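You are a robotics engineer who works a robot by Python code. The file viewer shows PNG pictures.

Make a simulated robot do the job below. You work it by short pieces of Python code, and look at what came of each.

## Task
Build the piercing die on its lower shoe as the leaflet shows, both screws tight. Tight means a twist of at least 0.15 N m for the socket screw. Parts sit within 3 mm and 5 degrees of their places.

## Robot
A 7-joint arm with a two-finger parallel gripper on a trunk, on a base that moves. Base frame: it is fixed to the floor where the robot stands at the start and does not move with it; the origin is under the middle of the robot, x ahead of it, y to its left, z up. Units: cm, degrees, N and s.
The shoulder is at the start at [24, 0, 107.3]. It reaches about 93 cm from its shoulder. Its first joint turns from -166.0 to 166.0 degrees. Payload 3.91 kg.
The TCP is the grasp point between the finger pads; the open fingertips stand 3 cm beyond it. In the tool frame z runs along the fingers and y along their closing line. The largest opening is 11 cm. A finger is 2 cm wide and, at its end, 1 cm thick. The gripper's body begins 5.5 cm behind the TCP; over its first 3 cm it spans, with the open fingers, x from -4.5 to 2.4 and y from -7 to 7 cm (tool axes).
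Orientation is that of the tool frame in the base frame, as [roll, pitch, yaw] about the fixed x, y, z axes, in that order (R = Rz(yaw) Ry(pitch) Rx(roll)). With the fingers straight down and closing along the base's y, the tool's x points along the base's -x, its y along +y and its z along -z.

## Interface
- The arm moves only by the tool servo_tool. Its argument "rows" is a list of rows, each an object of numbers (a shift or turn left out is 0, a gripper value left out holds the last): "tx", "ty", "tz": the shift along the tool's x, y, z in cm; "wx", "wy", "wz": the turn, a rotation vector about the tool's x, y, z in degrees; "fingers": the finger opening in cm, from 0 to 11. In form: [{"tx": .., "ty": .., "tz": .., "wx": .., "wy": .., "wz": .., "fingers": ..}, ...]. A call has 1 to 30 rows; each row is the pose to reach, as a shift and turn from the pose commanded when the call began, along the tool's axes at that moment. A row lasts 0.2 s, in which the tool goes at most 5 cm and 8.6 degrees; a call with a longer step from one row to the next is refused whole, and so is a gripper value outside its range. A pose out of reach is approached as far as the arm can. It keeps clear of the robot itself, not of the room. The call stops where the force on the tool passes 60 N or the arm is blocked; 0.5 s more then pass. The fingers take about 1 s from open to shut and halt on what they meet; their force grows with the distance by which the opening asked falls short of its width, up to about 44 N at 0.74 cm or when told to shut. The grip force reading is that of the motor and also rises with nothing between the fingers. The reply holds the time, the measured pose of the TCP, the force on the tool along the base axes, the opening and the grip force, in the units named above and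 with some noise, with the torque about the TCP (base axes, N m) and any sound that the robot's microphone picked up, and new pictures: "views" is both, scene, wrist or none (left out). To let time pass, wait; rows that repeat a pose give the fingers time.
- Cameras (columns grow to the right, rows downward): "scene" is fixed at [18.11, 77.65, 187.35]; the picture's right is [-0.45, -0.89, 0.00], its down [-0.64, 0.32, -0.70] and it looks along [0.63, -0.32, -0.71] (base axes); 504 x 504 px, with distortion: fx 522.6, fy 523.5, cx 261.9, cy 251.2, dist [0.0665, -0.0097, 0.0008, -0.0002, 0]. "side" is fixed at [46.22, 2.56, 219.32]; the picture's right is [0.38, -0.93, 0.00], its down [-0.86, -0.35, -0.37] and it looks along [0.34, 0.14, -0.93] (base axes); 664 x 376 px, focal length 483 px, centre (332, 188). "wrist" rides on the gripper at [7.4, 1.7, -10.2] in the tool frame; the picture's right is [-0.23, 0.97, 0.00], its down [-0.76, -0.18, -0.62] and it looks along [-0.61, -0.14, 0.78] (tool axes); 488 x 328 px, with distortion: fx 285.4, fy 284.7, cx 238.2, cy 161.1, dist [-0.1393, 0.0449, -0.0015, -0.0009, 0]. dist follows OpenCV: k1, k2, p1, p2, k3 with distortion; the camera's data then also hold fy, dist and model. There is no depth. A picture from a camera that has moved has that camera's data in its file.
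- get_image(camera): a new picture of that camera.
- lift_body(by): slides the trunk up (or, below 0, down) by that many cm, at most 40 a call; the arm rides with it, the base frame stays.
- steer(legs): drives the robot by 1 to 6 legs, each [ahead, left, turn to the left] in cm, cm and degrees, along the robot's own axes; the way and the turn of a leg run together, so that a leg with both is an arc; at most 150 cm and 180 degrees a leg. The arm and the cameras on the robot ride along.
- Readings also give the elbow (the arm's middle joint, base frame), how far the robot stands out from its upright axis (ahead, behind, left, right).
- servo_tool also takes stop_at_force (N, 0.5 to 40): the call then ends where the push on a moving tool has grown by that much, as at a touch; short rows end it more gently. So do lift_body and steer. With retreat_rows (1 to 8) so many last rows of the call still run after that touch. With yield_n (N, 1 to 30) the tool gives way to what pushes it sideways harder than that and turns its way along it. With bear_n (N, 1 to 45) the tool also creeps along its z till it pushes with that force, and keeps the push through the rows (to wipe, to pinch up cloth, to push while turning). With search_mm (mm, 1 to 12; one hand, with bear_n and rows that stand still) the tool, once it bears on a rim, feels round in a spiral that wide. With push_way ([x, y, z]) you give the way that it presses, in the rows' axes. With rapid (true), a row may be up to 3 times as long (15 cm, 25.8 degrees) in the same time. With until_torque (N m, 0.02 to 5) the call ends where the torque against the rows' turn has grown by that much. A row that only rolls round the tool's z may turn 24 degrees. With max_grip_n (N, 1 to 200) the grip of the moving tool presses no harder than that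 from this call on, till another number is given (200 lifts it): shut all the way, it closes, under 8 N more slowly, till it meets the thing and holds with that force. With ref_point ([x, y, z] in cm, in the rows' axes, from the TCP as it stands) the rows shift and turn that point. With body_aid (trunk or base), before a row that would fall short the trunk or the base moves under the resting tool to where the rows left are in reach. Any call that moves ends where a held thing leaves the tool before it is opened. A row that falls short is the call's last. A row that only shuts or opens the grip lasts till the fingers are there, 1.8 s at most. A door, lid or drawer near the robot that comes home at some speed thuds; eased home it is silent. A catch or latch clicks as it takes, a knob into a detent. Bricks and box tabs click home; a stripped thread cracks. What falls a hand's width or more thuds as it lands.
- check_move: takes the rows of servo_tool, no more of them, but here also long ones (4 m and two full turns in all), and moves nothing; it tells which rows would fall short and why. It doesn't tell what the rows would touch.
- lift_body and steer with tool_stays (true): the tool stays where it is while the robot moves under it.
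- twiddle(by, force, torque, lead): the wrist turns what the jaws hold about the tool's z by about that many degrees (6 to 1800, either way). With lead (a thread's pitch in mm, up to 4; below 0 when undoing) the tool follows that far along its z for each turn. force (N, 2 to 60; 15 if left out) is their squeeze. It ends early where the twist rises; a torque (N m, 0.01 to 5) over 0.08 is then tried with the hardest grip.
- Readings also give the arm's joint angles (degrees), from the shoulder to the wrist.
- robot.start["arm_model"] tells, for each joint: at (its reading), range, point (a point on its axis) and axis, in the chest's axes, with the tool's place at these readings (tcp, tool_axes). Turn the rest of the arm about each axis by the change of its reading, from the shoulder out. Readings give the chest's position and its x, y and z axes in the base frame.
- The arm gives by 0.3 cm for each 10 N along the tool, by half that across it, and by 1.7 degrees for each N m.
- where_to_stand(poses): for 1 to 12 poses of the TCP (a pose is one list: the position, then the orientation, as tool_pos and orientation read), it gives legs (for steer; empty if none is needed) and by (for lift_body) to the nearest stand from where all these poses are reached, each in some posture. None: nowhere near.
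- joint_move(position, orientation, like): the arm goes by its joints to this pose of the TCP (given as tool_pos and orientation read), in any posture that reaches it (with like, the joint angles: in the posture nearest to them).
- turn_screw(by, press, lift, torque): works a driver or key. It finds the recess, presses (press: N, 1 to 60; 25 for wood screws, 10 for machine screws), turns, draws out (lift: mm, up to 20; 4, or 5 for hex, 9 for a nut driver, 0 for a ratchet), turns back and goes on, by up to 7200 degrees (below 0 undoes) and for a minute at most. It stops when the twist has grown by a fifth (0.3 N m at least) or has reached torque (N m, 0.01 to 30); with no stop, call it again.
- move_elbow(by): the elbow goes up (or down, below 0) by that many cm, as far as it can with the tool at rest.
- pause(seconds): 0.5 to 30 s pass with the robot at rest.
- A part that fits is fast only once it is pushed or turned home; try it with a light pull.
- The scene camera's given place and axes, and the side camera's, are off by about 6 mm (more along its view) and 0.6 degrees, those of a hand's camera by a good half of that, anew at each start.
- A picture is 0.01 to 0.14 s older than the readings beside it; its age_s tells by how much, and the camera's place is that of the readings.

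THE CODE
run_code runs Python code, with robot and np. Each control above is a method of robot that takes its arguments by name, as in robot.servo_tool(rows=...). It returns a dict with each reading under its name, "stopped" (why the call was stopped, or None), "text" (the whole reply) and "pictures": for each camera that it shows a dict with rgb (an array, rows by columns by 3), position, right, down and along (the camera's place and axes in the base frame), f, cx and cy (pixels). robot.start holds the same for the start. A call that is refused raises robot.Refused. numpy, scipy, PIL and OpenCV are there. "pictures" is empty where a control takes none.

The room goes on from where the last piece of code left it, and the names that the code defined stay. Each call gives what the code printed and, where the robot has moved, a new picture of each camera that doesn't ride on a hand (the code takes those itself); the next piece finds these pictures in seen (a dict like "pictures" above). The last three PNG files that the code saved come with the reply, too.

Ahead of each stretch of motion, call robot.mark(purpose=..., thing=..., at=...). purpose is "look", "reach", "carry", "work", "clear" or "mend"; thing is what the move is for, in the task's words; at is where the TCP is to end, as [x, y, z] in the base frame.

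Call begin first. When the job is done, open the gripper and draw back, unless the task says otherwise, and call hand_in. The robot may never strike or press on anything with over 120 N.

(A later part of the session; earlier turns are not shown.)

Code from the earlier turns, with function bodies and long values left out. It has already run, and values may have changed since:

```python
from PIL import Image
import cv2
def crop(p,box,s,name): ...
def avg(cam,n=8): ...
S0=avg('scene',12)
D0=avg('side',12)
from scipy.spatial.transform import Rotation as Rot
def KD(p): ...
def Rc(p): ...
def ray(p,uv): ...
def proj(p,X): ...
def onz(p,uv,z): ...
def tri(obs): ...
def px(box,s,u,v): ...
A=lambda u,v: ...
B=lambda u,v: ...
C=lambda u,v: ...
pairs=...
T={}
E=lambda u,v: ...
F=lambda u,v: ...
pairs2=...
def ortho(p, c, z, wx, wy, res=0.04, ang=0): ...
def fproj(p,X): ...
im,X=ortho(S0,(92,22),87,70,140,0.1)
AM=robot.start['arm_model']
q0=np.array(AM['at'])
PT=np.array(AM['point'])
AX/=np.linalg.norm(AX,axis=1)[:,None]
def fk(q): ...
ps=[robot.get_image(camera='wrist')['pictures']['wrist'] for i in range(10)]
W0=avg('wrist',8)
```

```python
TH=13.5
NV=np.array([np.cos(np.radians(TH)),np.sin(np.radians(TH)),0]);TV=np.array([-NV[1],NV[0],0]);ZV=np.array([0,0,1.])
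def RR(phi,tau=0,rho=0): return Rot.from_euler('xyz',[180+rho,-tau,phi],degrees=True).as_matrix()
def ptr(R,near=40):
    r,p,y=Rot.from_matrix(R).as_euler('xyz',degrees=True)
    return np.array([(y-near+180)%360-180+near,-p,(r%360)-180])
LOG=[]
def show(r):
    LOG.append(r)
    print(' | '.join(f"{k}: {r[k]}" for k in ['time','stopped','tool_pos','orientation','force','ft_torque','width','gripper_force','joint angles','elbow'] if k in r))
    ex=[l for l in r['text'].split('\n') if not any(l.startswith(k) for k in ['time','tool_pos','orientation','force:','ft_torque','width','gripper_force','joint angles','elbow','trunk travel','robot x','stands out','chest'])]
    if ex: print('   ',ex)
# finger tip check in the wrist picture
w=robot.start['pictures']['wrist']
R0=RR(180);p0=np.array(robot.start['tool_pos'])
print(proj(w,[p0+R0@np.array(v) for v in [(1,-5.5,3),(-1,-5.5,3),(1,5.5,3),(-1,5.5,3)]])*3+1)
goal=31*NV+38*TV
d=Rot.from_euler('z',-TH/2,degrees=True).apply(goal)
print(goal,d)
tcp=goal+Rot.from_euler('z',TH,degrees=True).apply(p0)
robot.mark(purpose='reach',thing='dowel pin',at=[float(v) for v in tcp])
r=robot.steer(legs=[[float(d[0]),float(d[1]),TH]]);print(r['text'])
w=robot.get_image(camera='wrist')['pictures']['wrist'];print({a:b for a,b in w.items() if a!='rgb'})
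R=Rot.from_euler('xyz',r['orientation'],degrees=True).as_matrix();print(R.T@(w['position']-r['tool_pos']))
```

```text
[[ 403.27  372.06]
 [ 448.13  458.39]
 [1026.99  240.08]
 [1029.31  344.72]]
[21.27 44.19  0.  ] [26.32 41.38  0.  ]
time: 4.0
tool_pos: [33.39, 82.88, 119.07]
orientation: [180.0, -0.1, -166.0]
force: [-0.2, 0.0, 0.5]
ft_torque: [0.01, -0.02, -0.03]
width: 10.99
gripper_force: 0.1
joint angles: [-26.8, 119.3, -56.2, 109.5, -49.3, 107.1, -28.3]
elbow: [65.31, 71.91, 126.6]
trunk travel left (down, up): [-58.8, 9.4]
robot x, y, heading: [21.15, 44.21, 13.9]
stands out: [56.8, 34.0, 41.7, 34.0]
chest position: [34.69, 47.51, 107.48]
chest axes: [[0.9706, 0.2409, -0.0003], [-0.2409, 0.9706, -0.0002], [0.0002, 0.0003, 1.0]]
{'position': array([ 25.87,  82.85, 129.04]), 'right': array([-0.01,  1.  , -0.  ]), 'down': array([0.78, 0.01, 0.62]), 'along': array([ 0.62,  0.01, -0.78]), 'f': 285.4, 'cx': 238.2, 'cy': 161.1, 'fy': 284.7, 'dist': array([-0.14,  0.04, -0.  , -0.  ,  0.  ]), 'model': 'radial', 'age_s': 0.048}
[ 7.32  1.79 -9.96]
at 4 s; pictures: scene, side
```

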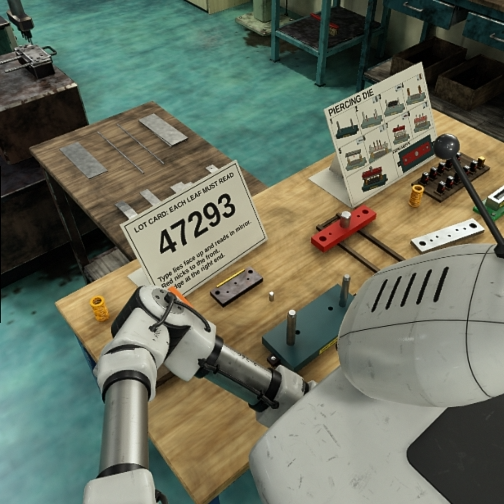

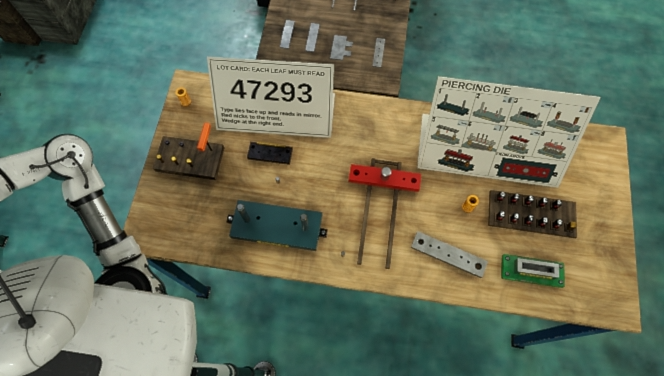

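```python
R0=RR(180)
CAM_T=np.array([7.4,1.7,-10.2])
_al=np.array([-0.606,-0.1418,0.7827]);_al/=np.linalg.norm(_al);_r=np.array([_al[1],-_al[0],0]);_r/=np.linalg.norm(_r)
CAM_R=np.array([_r,np.cross(_al,_r),_al])  # rows: right, down, along in tool frame
def wrist(n=4):
    return avg('wrist',n)
def toolpose(w):
    R=Rc(w).T@CAM_R; return np.array(w['position'])-R@CAM_T,R
def now():
    w=robot.get_image(camera='wrist')['pictures']['wrist'];p,R=toolpose(w);return p,R
ST={'phi':194.,'f':11.}
def cur():
    p,R=now();a=ptr(R,ST['phi']);return np.r_[p+3*R[:,2],a,ST['f']]
def plan(wps,v=4.2,w=7.5,blend=4.,hold=0,start=None,acc=3.):
    # waypoints: tip xyz, phi, tau, rho, fingers
    s=cur() if start is None else np.array(start,float)
    W=[s]+[np.array(x,float) for x in wps]
    def dist(a,b): return max(np.linalg.norm(a[:3]-b[:3])/v,np.linalg.norm(a[3:6]-b[3:6])/w,1e-6)
    pts=[W[0]]
    for i in range(1,len(W)-1):
        a,b,c=W[i-1],W[i],W[i+1];bl=blend[i-1] if hasattr(blend,'__len__') else blend
        fa=min(.5,bl/max(np.linalg.norm(a[:3]-b[:3]),1e-6));fc=min(.5,bl/max(np.linalg.norm(c[:3]-b[:3]),1e-6))
        p1=b+(a-b)*fa;p2=b+(c-b)*fc
        for t in np.linspace(0,1,15): pts.append((1-t)**2*p1+2*t*(1-t)*b+t*t*p2)
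    pts.append(W[-1]);pts=np.array(pts)
    L=np.r_[0,np.cumsum([dist(pts[i],pts[i+1]) for i in range(len(pts)-1)])]
    for n in range(1,80):
        sp=np.array([min(1,(i+.7)/acc,(n-i-.3)/acc) for i in range(n)])
        if sp.sum()>=L[-1]: break
    u=np.cumsum(sp)/sp.sum()*L[-1]
    Q=np.stack([np.interp(u,L,pts[:,k]) for k in range(7)],1)
    Q=np.vstack([Q]+[Q[-1:]]*hold)
    Rs=RR(*s[3:6]);ps=s[:3]-3*Rs[:,2];rows=[]
    chg=np.ptp(np.r_[s[6],Q[:,6]])>1e-6
    for q in Q:
        R=RR(*q[3:6]);t=Rs.T@(q[:3]-3*R[:,2]-ps);rv=Rot.from_matrix(Rs.T@R).as_rotvec(degrees=True)
        row=dict(zip(['tx','ty','tz','wx','wy','wz'],[round(float(x),4) for x in np.r_[t,rv]]))
        if chg: row['fingers']=round(float(np.clip(q[6],0,11)),3)
        rows.append(row)
    return rows,Q
def go(wps,v=4.2,w=7.5,blend=4.,hold=0,check=True,acc=3.,start=None,**kw):
    rows,Q=plan(wps,v,w,blend,hold,acc=acc,start=start)
    assert len(rows)<=30,len(rows)
    r=robot.servo_tool(rows=rows,**kw);ST['phi']=Q[-1,3];ST['f']=Q[-1,6];show(r)
    c=cur();print('   rows',len(rows),'tip now',c,'err',(c-Q[-1])[:6]);return r
def chk(wps,**k):
    rows,Q=plan(wps,**k);print(len(rows),robot.check_move(rows=rows)['text'])
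def mark(purpose,thing,q):
    R=RR(*q[3:6]);robot.mark(purpose=purpose,thing=thing,at=[round(float(x),2) for x in np.array(q[:3])-3*R[:,2]])
print(cur())
wp=[[66,84,112,155,3,0,8],[87.2,44,101,97,10,0,5]]
chk(wp,blend=20)
```

```text
[ 33.47  82.99 115.85 194.    -0.04   0.02  11.  ]
21 every row is in reach
at 4 s; pictures: scene, side
```

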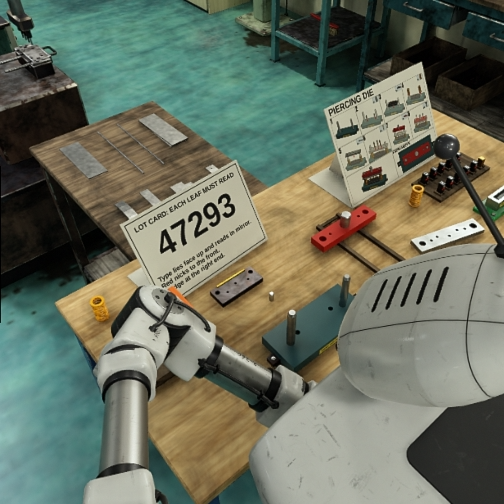

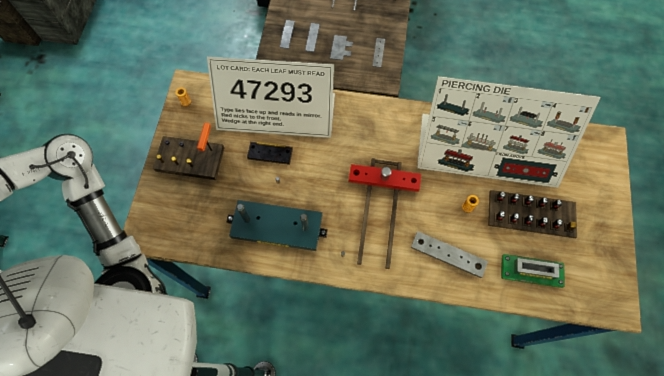

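```python
mark('reach','dowel pin',[90.9,38.2,88,90,10,0,3])
r=go(wp,blend=20)
VW=[]
def look(name='a.png',s=3,box=(0,0,488,328)):
    w=wrist();w['tool']=toolpose(w);w['width']=LOG[-1]['width'];VW.append(w);print('view',len(VW)-1)
    if name: crop(w,box,s,name)
    return w
w=look()
R=Rot.from_euler('xyz',r['orientation'],degrees=True).as_matrix();print(R.T@(w['position']-r['tool_pos']))
```

```text
time: 8.8 | stopped: None | tool_pos: [87.18, 43.58, 104.12] | orientation: [-179.9, -10.3, 96.8] | force: [0.1, 0.2, 0.5] | ft_torque: [0.0, 0.02, 0.02] | width: 4.9 | gripper_force: 0.2 | joint angles: [82.4, 99.4, -71.2, 108.9, -66.3, 98.2, -51.4] | elbow: [60.19, 18.04, 114.73]
    ["joints allow a turn about the tool's z of: [80.0, -120.0]"]
   rows 21 tip now [ 87.18  43.92 101.03  96.94  10.02   0.11   5.  ] err [-0.02 -0.08  0.03 -0.06  0.02  0.11]
view 0
[  7.24   1.74 -10.06]
at 9 s; pictures: scene, side, a.png
```

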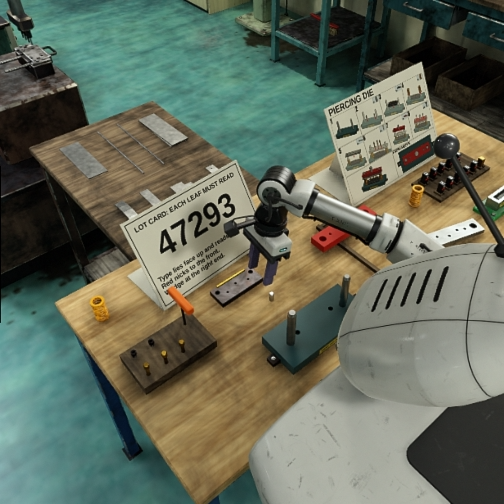

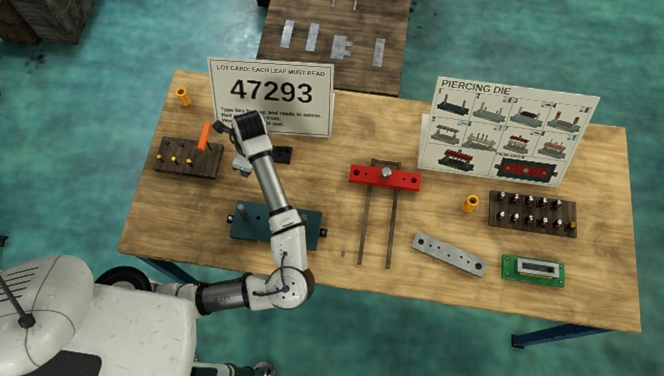

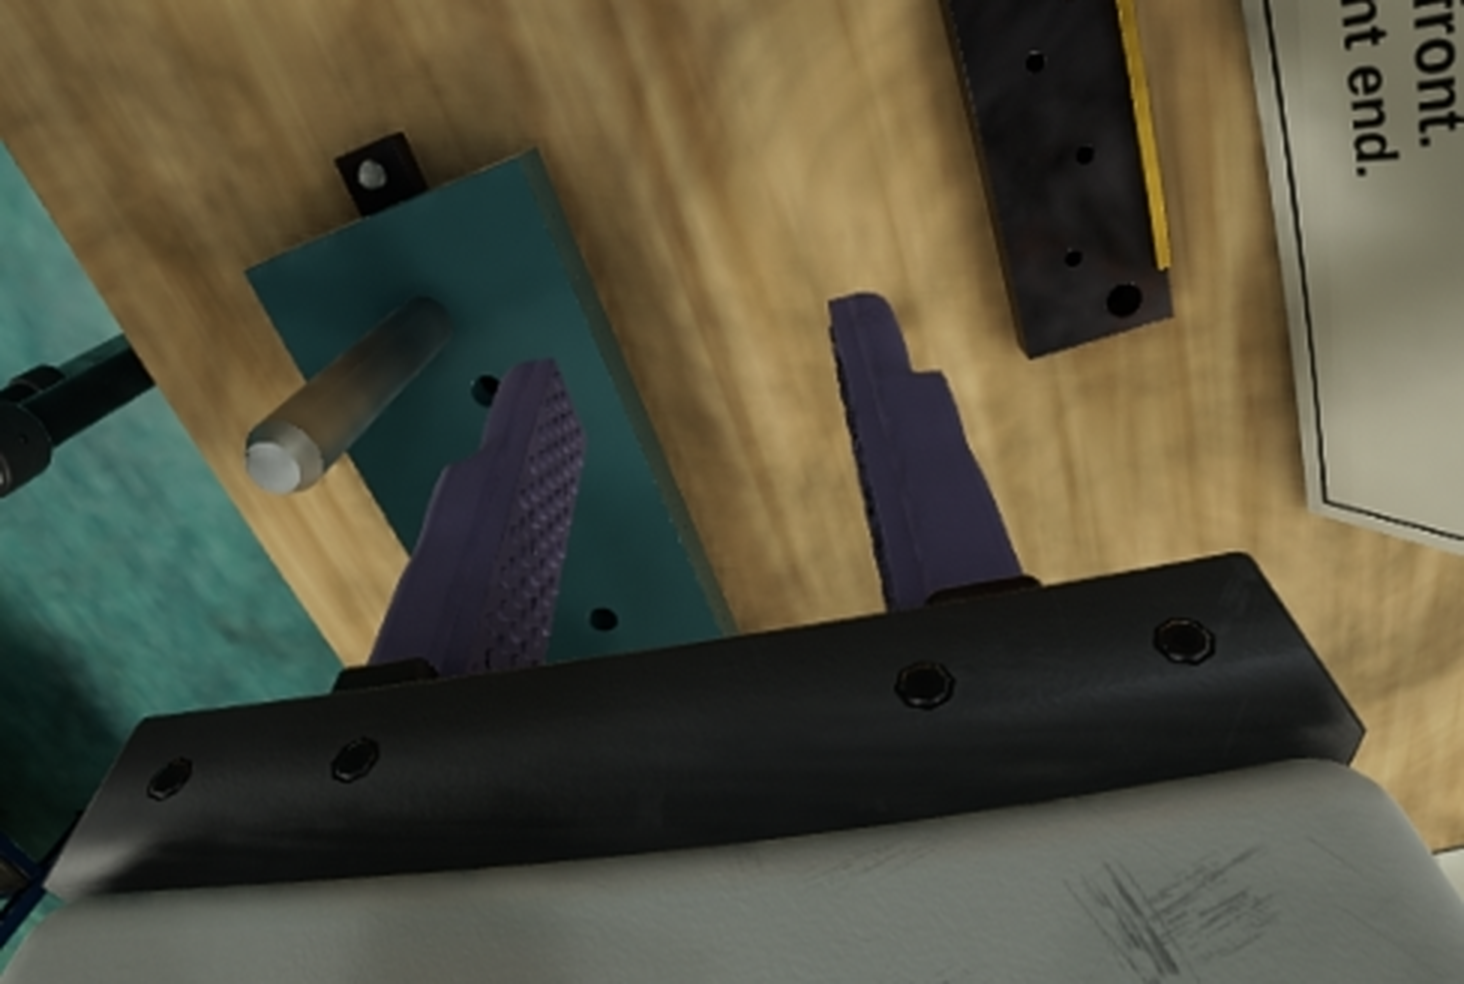

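```python
Wp=lambda u,v:px((0,0),3,u,v)
OBS={}  # name -> list of (view, uv)
def add(vi,d,f=Wp):
    for k,uv in d.items(): OBS.setdefault(k,[]).append((vi,f(*uv)))
o0={'holeL':(486,390),'holeR':(603,619),'pilL':(272,466),'shoeBL':(523,151),'shoeFL':(245,271),'die1':(1035,61),'die2':(1085,155),'die3':(1073,258),'dieR':(1124,300),'diec2':(1173,316),'diec3':(1029,359)}
add(0,o0)
for k,uv in o0.items(): print(k,T[k],onz(w,Wp(*uv),T[k][2])-T[k])
p,R=w['tool']
print(proj(w,[p+R@np.array(v) for v in [(1,-2.5,3),(-1,-2.5,3),(1,2.5,3),(-1,2.5,3)]])*3+1)
crop(avg('scene'),(210,160,320,310),8,'a.png')
crop(avg('side'),(195,95,305,195),8,'b.png')
chk([[87.2,44,103,-70,10,0,5]])
```

```text
holeL [77.97 38.25 88.83] [0.29 0.77 0.  ]
holeR [80.43 27.85 88.9 ] [0.23 1.3  0.  ]
pilL [76.37 41.03 99.57] [0.65 0.78 0.  ]
shoeBL [80.6  45.98 88.77] [0.5  0.58 0.  ]
shoeFL [70.36 43.51 88.38] [0.29 0.45 0.  ]
die1 [97.21 47.27 87.72] [-0.67  0.36  0.  ]
die2 [98.81 44.34 87.85] [-0.64  0.46  0.  ]
die3 [98.7  40.91 87.8 ] [-0.68  0.65  0.  ]
dieR [100.64  39.3   87.88] [-0.81  0.74  0.  ]
diec2 [102.54  38.46  87.58] [-0.81  0.8   0.  ]
diec3 [97.41 37.18 87.6 ] [-0.6   0.89  0.  ]
[[564.55 336.02]
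 [599.6  427.66]
 [849.89 275.68]
 [865.2  375.8 ]]
25 every row is in reach
at 9 s; pictures: scene, side, a.png, b.png
```

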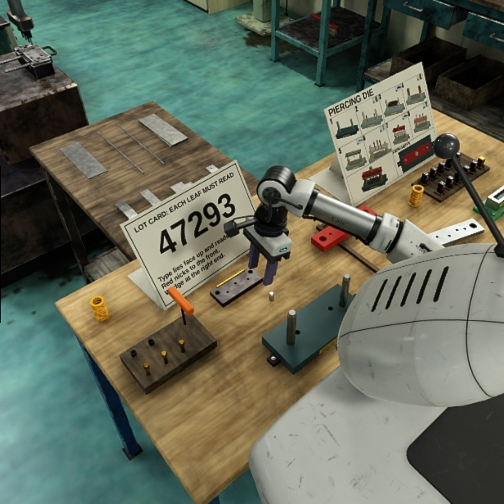

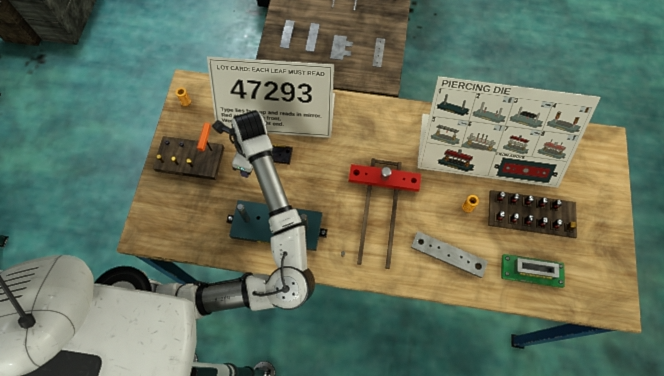

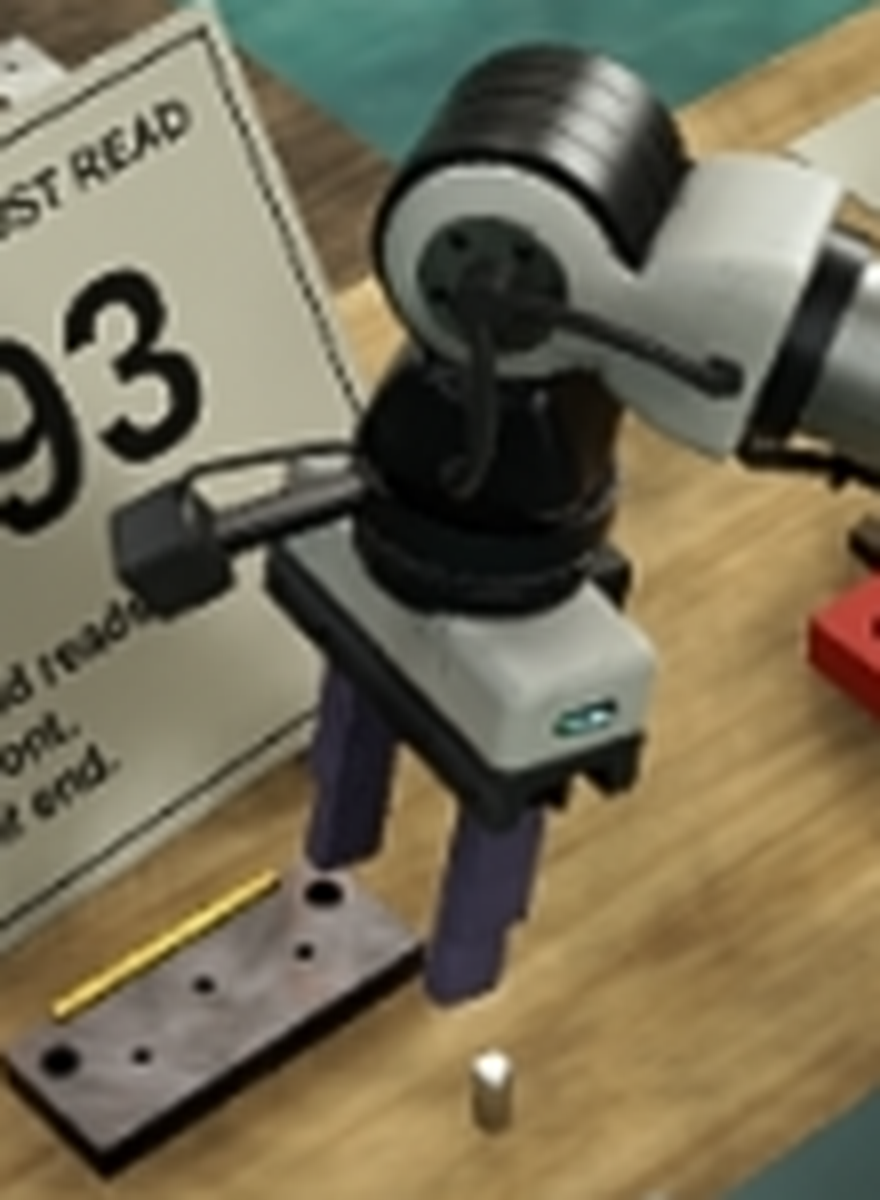

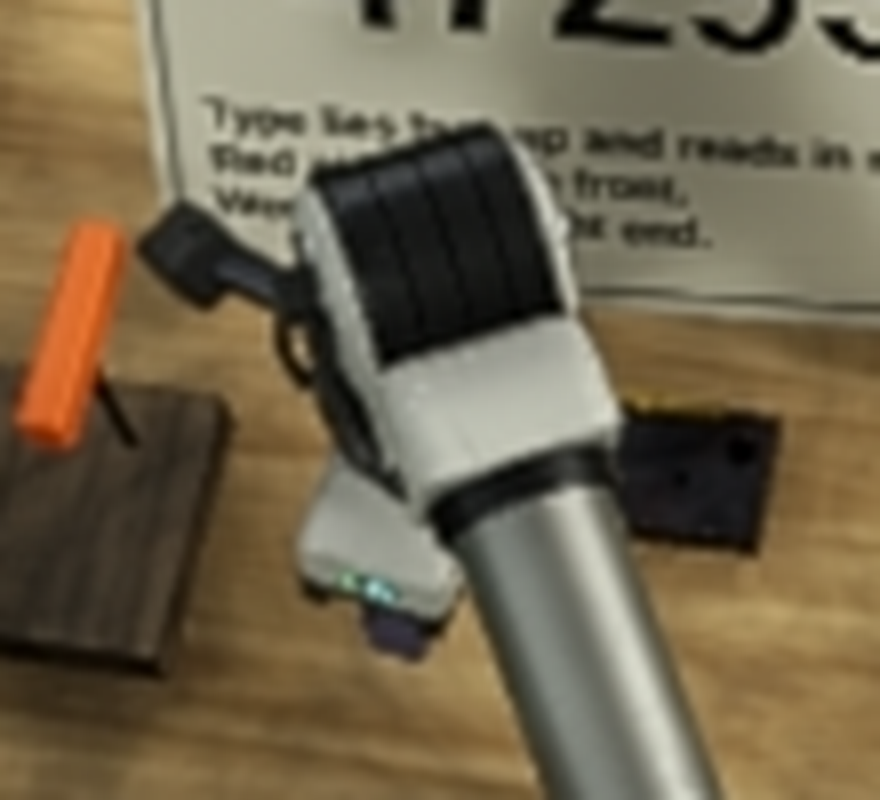

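```python
r=go([[90.6,38.6,95,91,10,0,3.3],[90.8,38.3,91,90,10,0,3]],v=3.5)
w=look()
R=Rot.from_euler('xyz',r['orientation'],degrees=True).as_matrix();print(R.T@(w['position']-r['tool_pos']))
```

```text
time: 10.7 | stopped: None | tool_pos: [90.62, 37.81, 93.97] | orientation: [179.6, -10.1, 90.2] | force: [0.3, 0.9, 0.4] | ft_torque: [-0.03, 0.0, -0.01] | width: 3.18 | gripper_force: 0.1 | joint angles: [85.3, 91.8, -81.5, 105.2, -77.9, 91.7, -55.2] | elbow: [59.21, 17.07, 108.98]
    ["joints allow a turn about the tool's z of: [210.0, -110.0]"]
   rows 7 tip now [90.68 38.2  90.96 90.32 10.01 -0.29  3.  ] err [-0.12 -0.1  -0.04  0.32  0.01 -0.29]
view 1
[  7.27   1.75 -10.15]
at 11 s; pictures: scene, side, a.png
```

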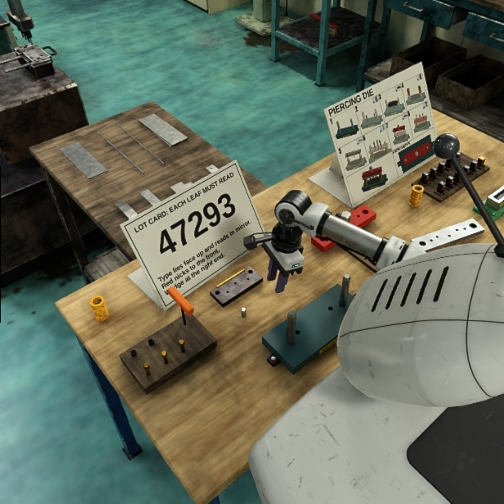

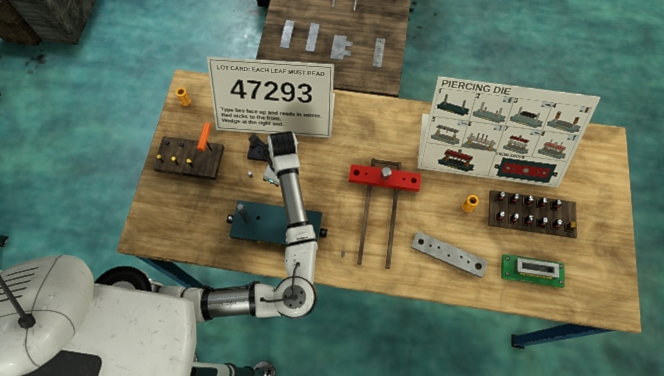

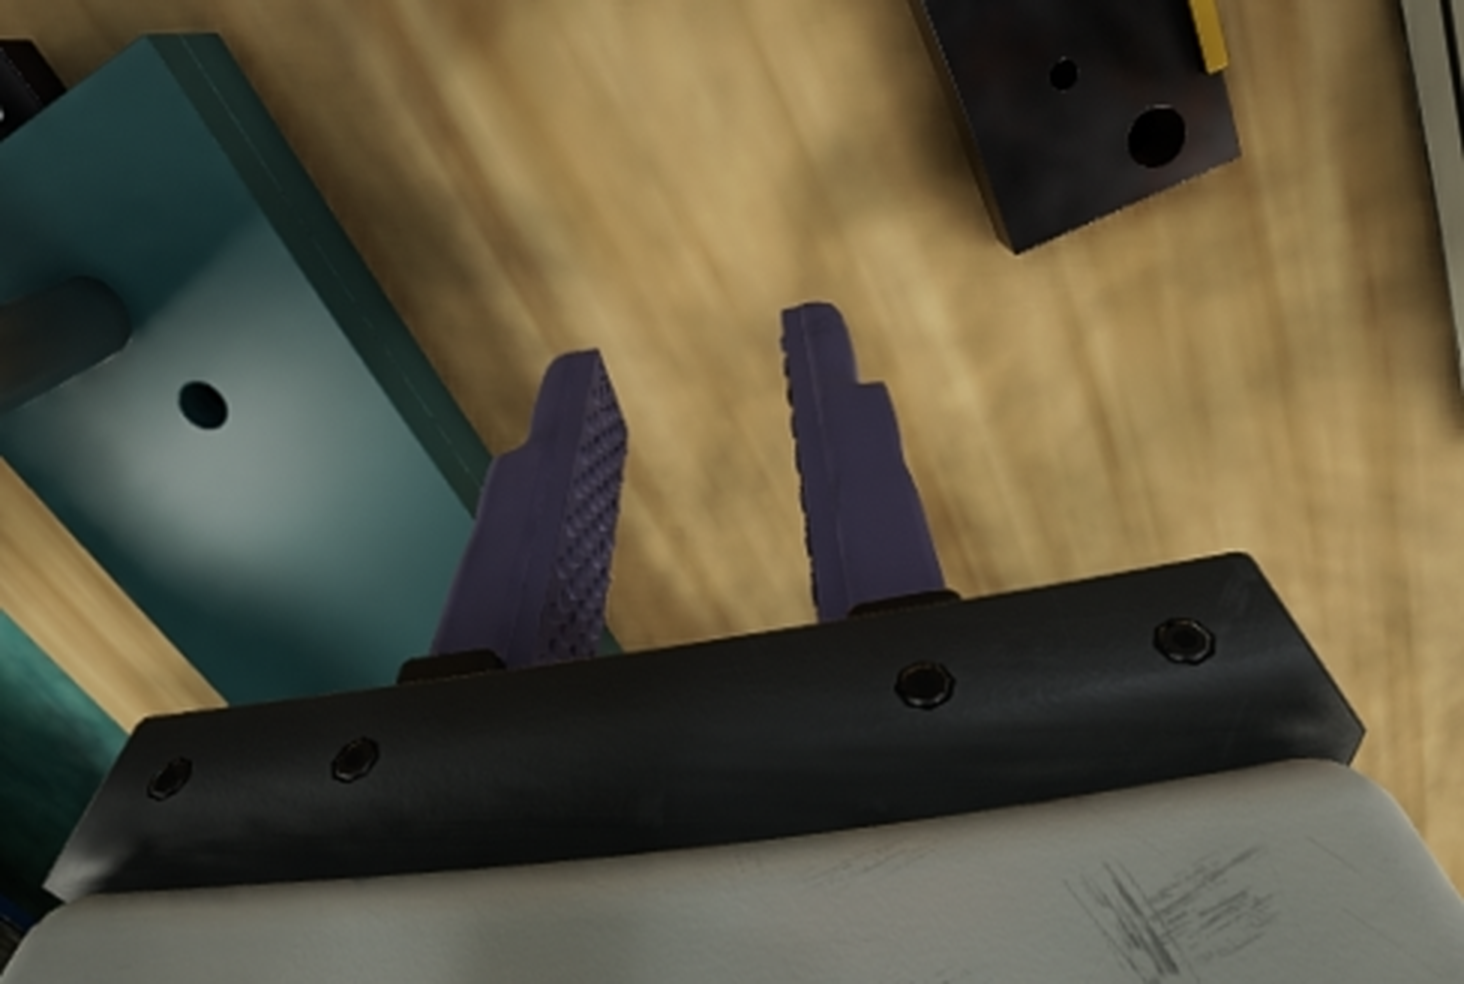

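```python
S1=avg('scene');D1=avg('side')
crop(S1,(190,250,330,360),8,'a.png');crop(D1,(220,130,330,230),8,'b.png')
d1=np.abs(S1['rgb'].astype(int)-S0['rgb']).max(2);d2=np.abs(D1['rgb'].astype(int)-D0['rgb']).max(2)
im=np.zeros((504,504+664),np.uint8);im[:,:504]=np.clip(d1*4,0,255);im[:376,504:]=np.clip(d2*4,0,255);Image.fromarray(im).save('c.png')
o1={'holeL':(203,405),'shoeBL':(146,35),'die3':(1064,74),'dieR':(1156,136),'diec2':(1241,154),'diec3':(1017,255)}
add(1,o1)
for k in o1: 
    X,e=tri([(VW[i],uv) for i,uv in OBS[k]]);print(k,X,X-T[k],e)
```

```text
holeL [77.62 38.38 87.16] [-0.35  0.13 -1.67] 0.008135619431485532
shoeBL [80.63 46.31 87.39] [ 0.03  0.33 -1.38] 0.14334640065467832
die3 [98.47 41.19 86.48] [-0.23  0.28 -1.32] 0.013663686123058204
dieR [100.32  39.62  86.6 ] [-0.32  0.32 -1.28] 0.03873481831652052
diec2 [102.2   38.91  86.54] [-0.34  0.44 -1.05] 0.03517931832332257
diec3 [97.23 37.53 86.23] [-0.18  0.35 -1.36] 0.00480293141429025
at 11 s; pictures: a.png, b.png, c.png
```

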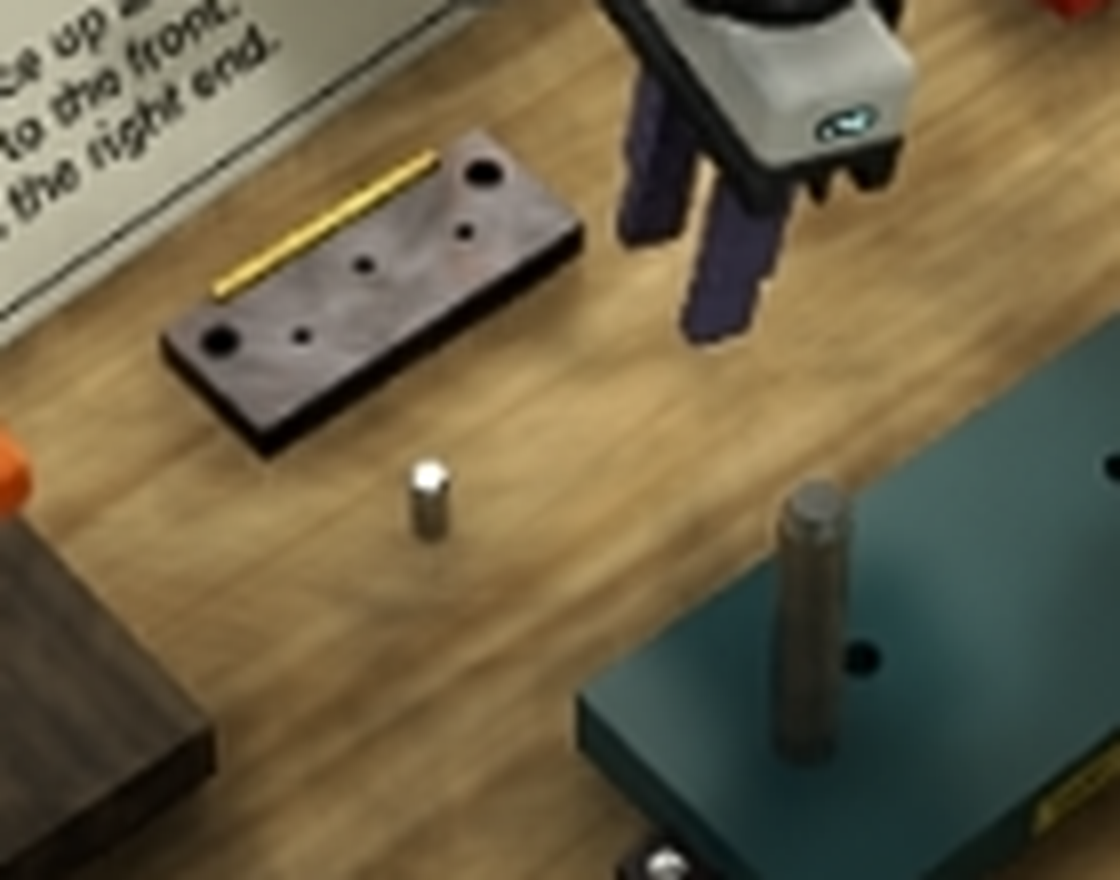

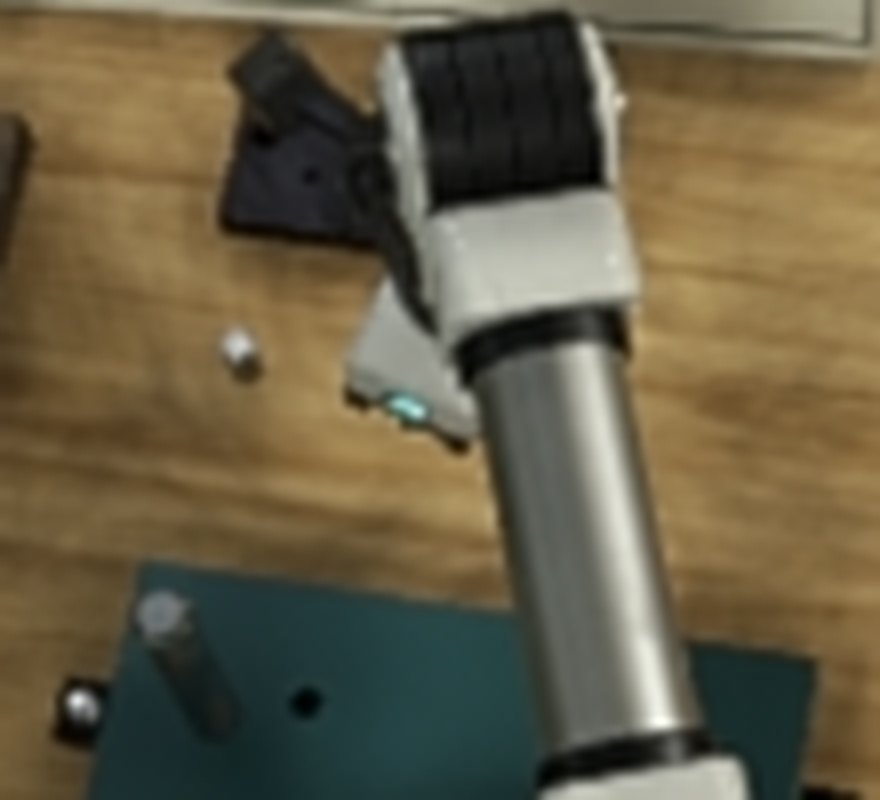

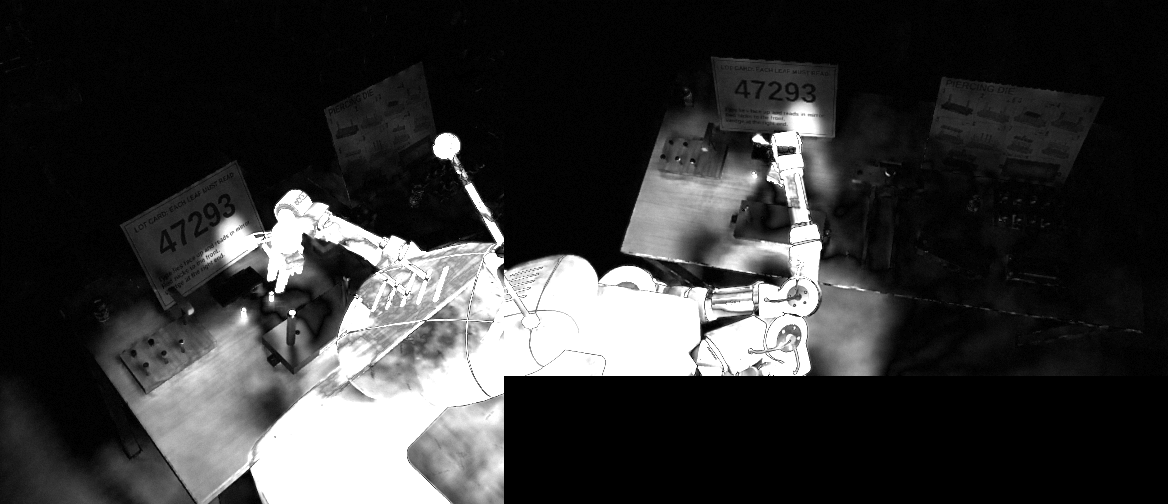

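```python
X,e=tri([(S1,px((190,250),8,428,474)),(D1,px((220,130),8,236,346))]);print(X,e)
T['dowA2']=X
OFF=np.array([-0.3,0.3,-1.35])
q=np.r_[X[:2]+OFF[:2],89.3,90,10,0,3]
mark('reach','dowel pin',np.r_[q[:2],86.6,q[3:]])
r=go([[q[0],q[1]-1,90.6,90,10,0,3],q],v=3,blend=2)
w=look()
R=Rot.from_euler('xyz',r['orientation'],degrees=True).as_matrix();print(R.T@(w['position']-r['tool_pos']))
```

```text
[89.42 46.49 89.03] 0.06640964092805547
time: 12.6 | stopped: None | tool_pos: [89.29, 46.44, 92.2] | orientation: [-179.9, -10.1, 89.5] | force: [0.3, 0.2, 0.0] | ft_torque: [-0.01, -0.01, 0.0] | width: 3.18 | gripper_force: 0.2 | joint angles: [79.3, 91.6, -83.5, 112.6, -79.2, 87.9, -41.9] | elbow: [62.43, 18.76, 108.97]
    ["joints allow a turn about the tool's z of: [220.0, -130.0]"]
   rows 6 tip now [89.31 46.92 89.09 89.56 10.09  0.17  3.  ] err [ 0.19  0.13 -0.21 -0.44  0.09  0.17]
view 2
[  7.33   1.73 -10.05]
at 13 s; pictures: scene, side, a.png
```

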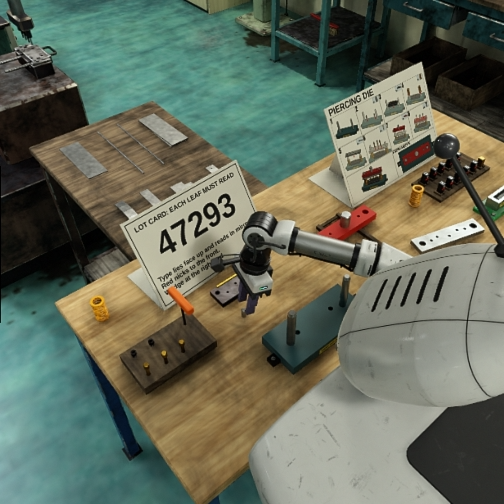

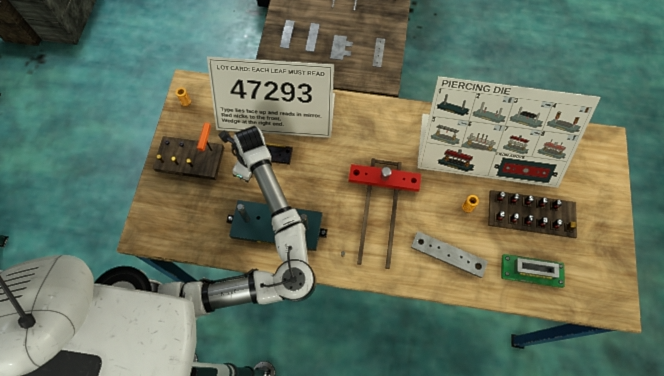

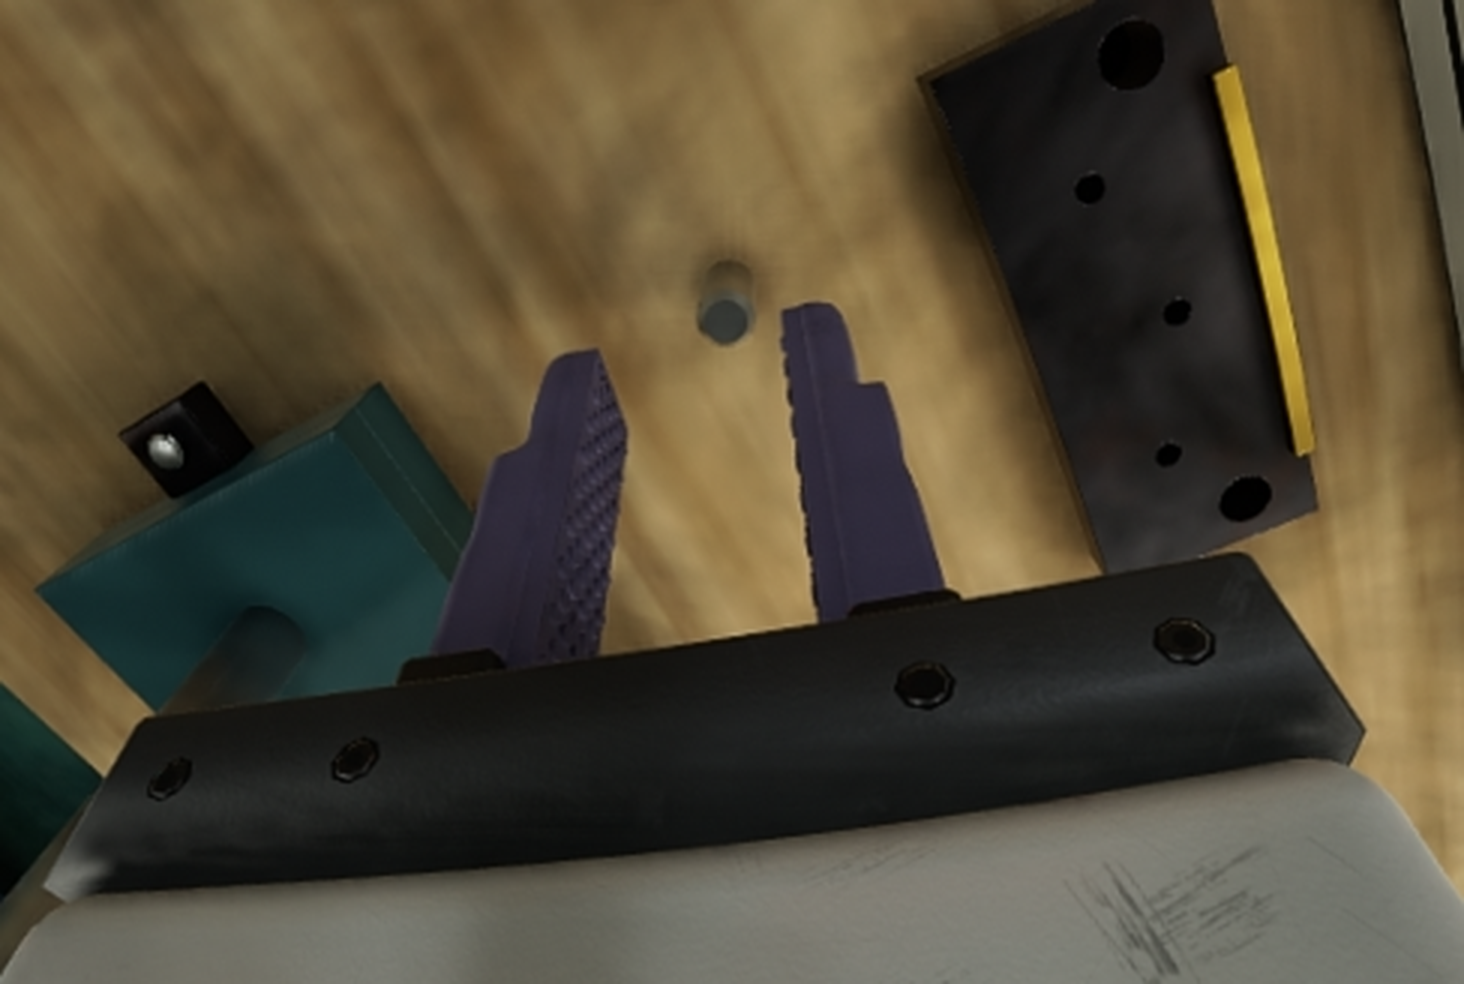

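```python
def gam(p,g=0.6):
    a=p['rgb'] if isinstance(p,dict) else p
    return (255*(a/255.)**g).astype(np.uint8)
crop(gam(VW[2],.7),(170,75,300,165),10,'a.png')
crop(gam(VW[0],.7),(160,85,310,165),9,'b.png')
im=np.hstack([gam(W0,.7)[115:175,110:170],gam(W0,.7)[75:135,315:375]]);crop(im,(0,0,120,60),10,'c.png')
```

```text
at 13 s; pictures: a.png, b.png, c.png
```

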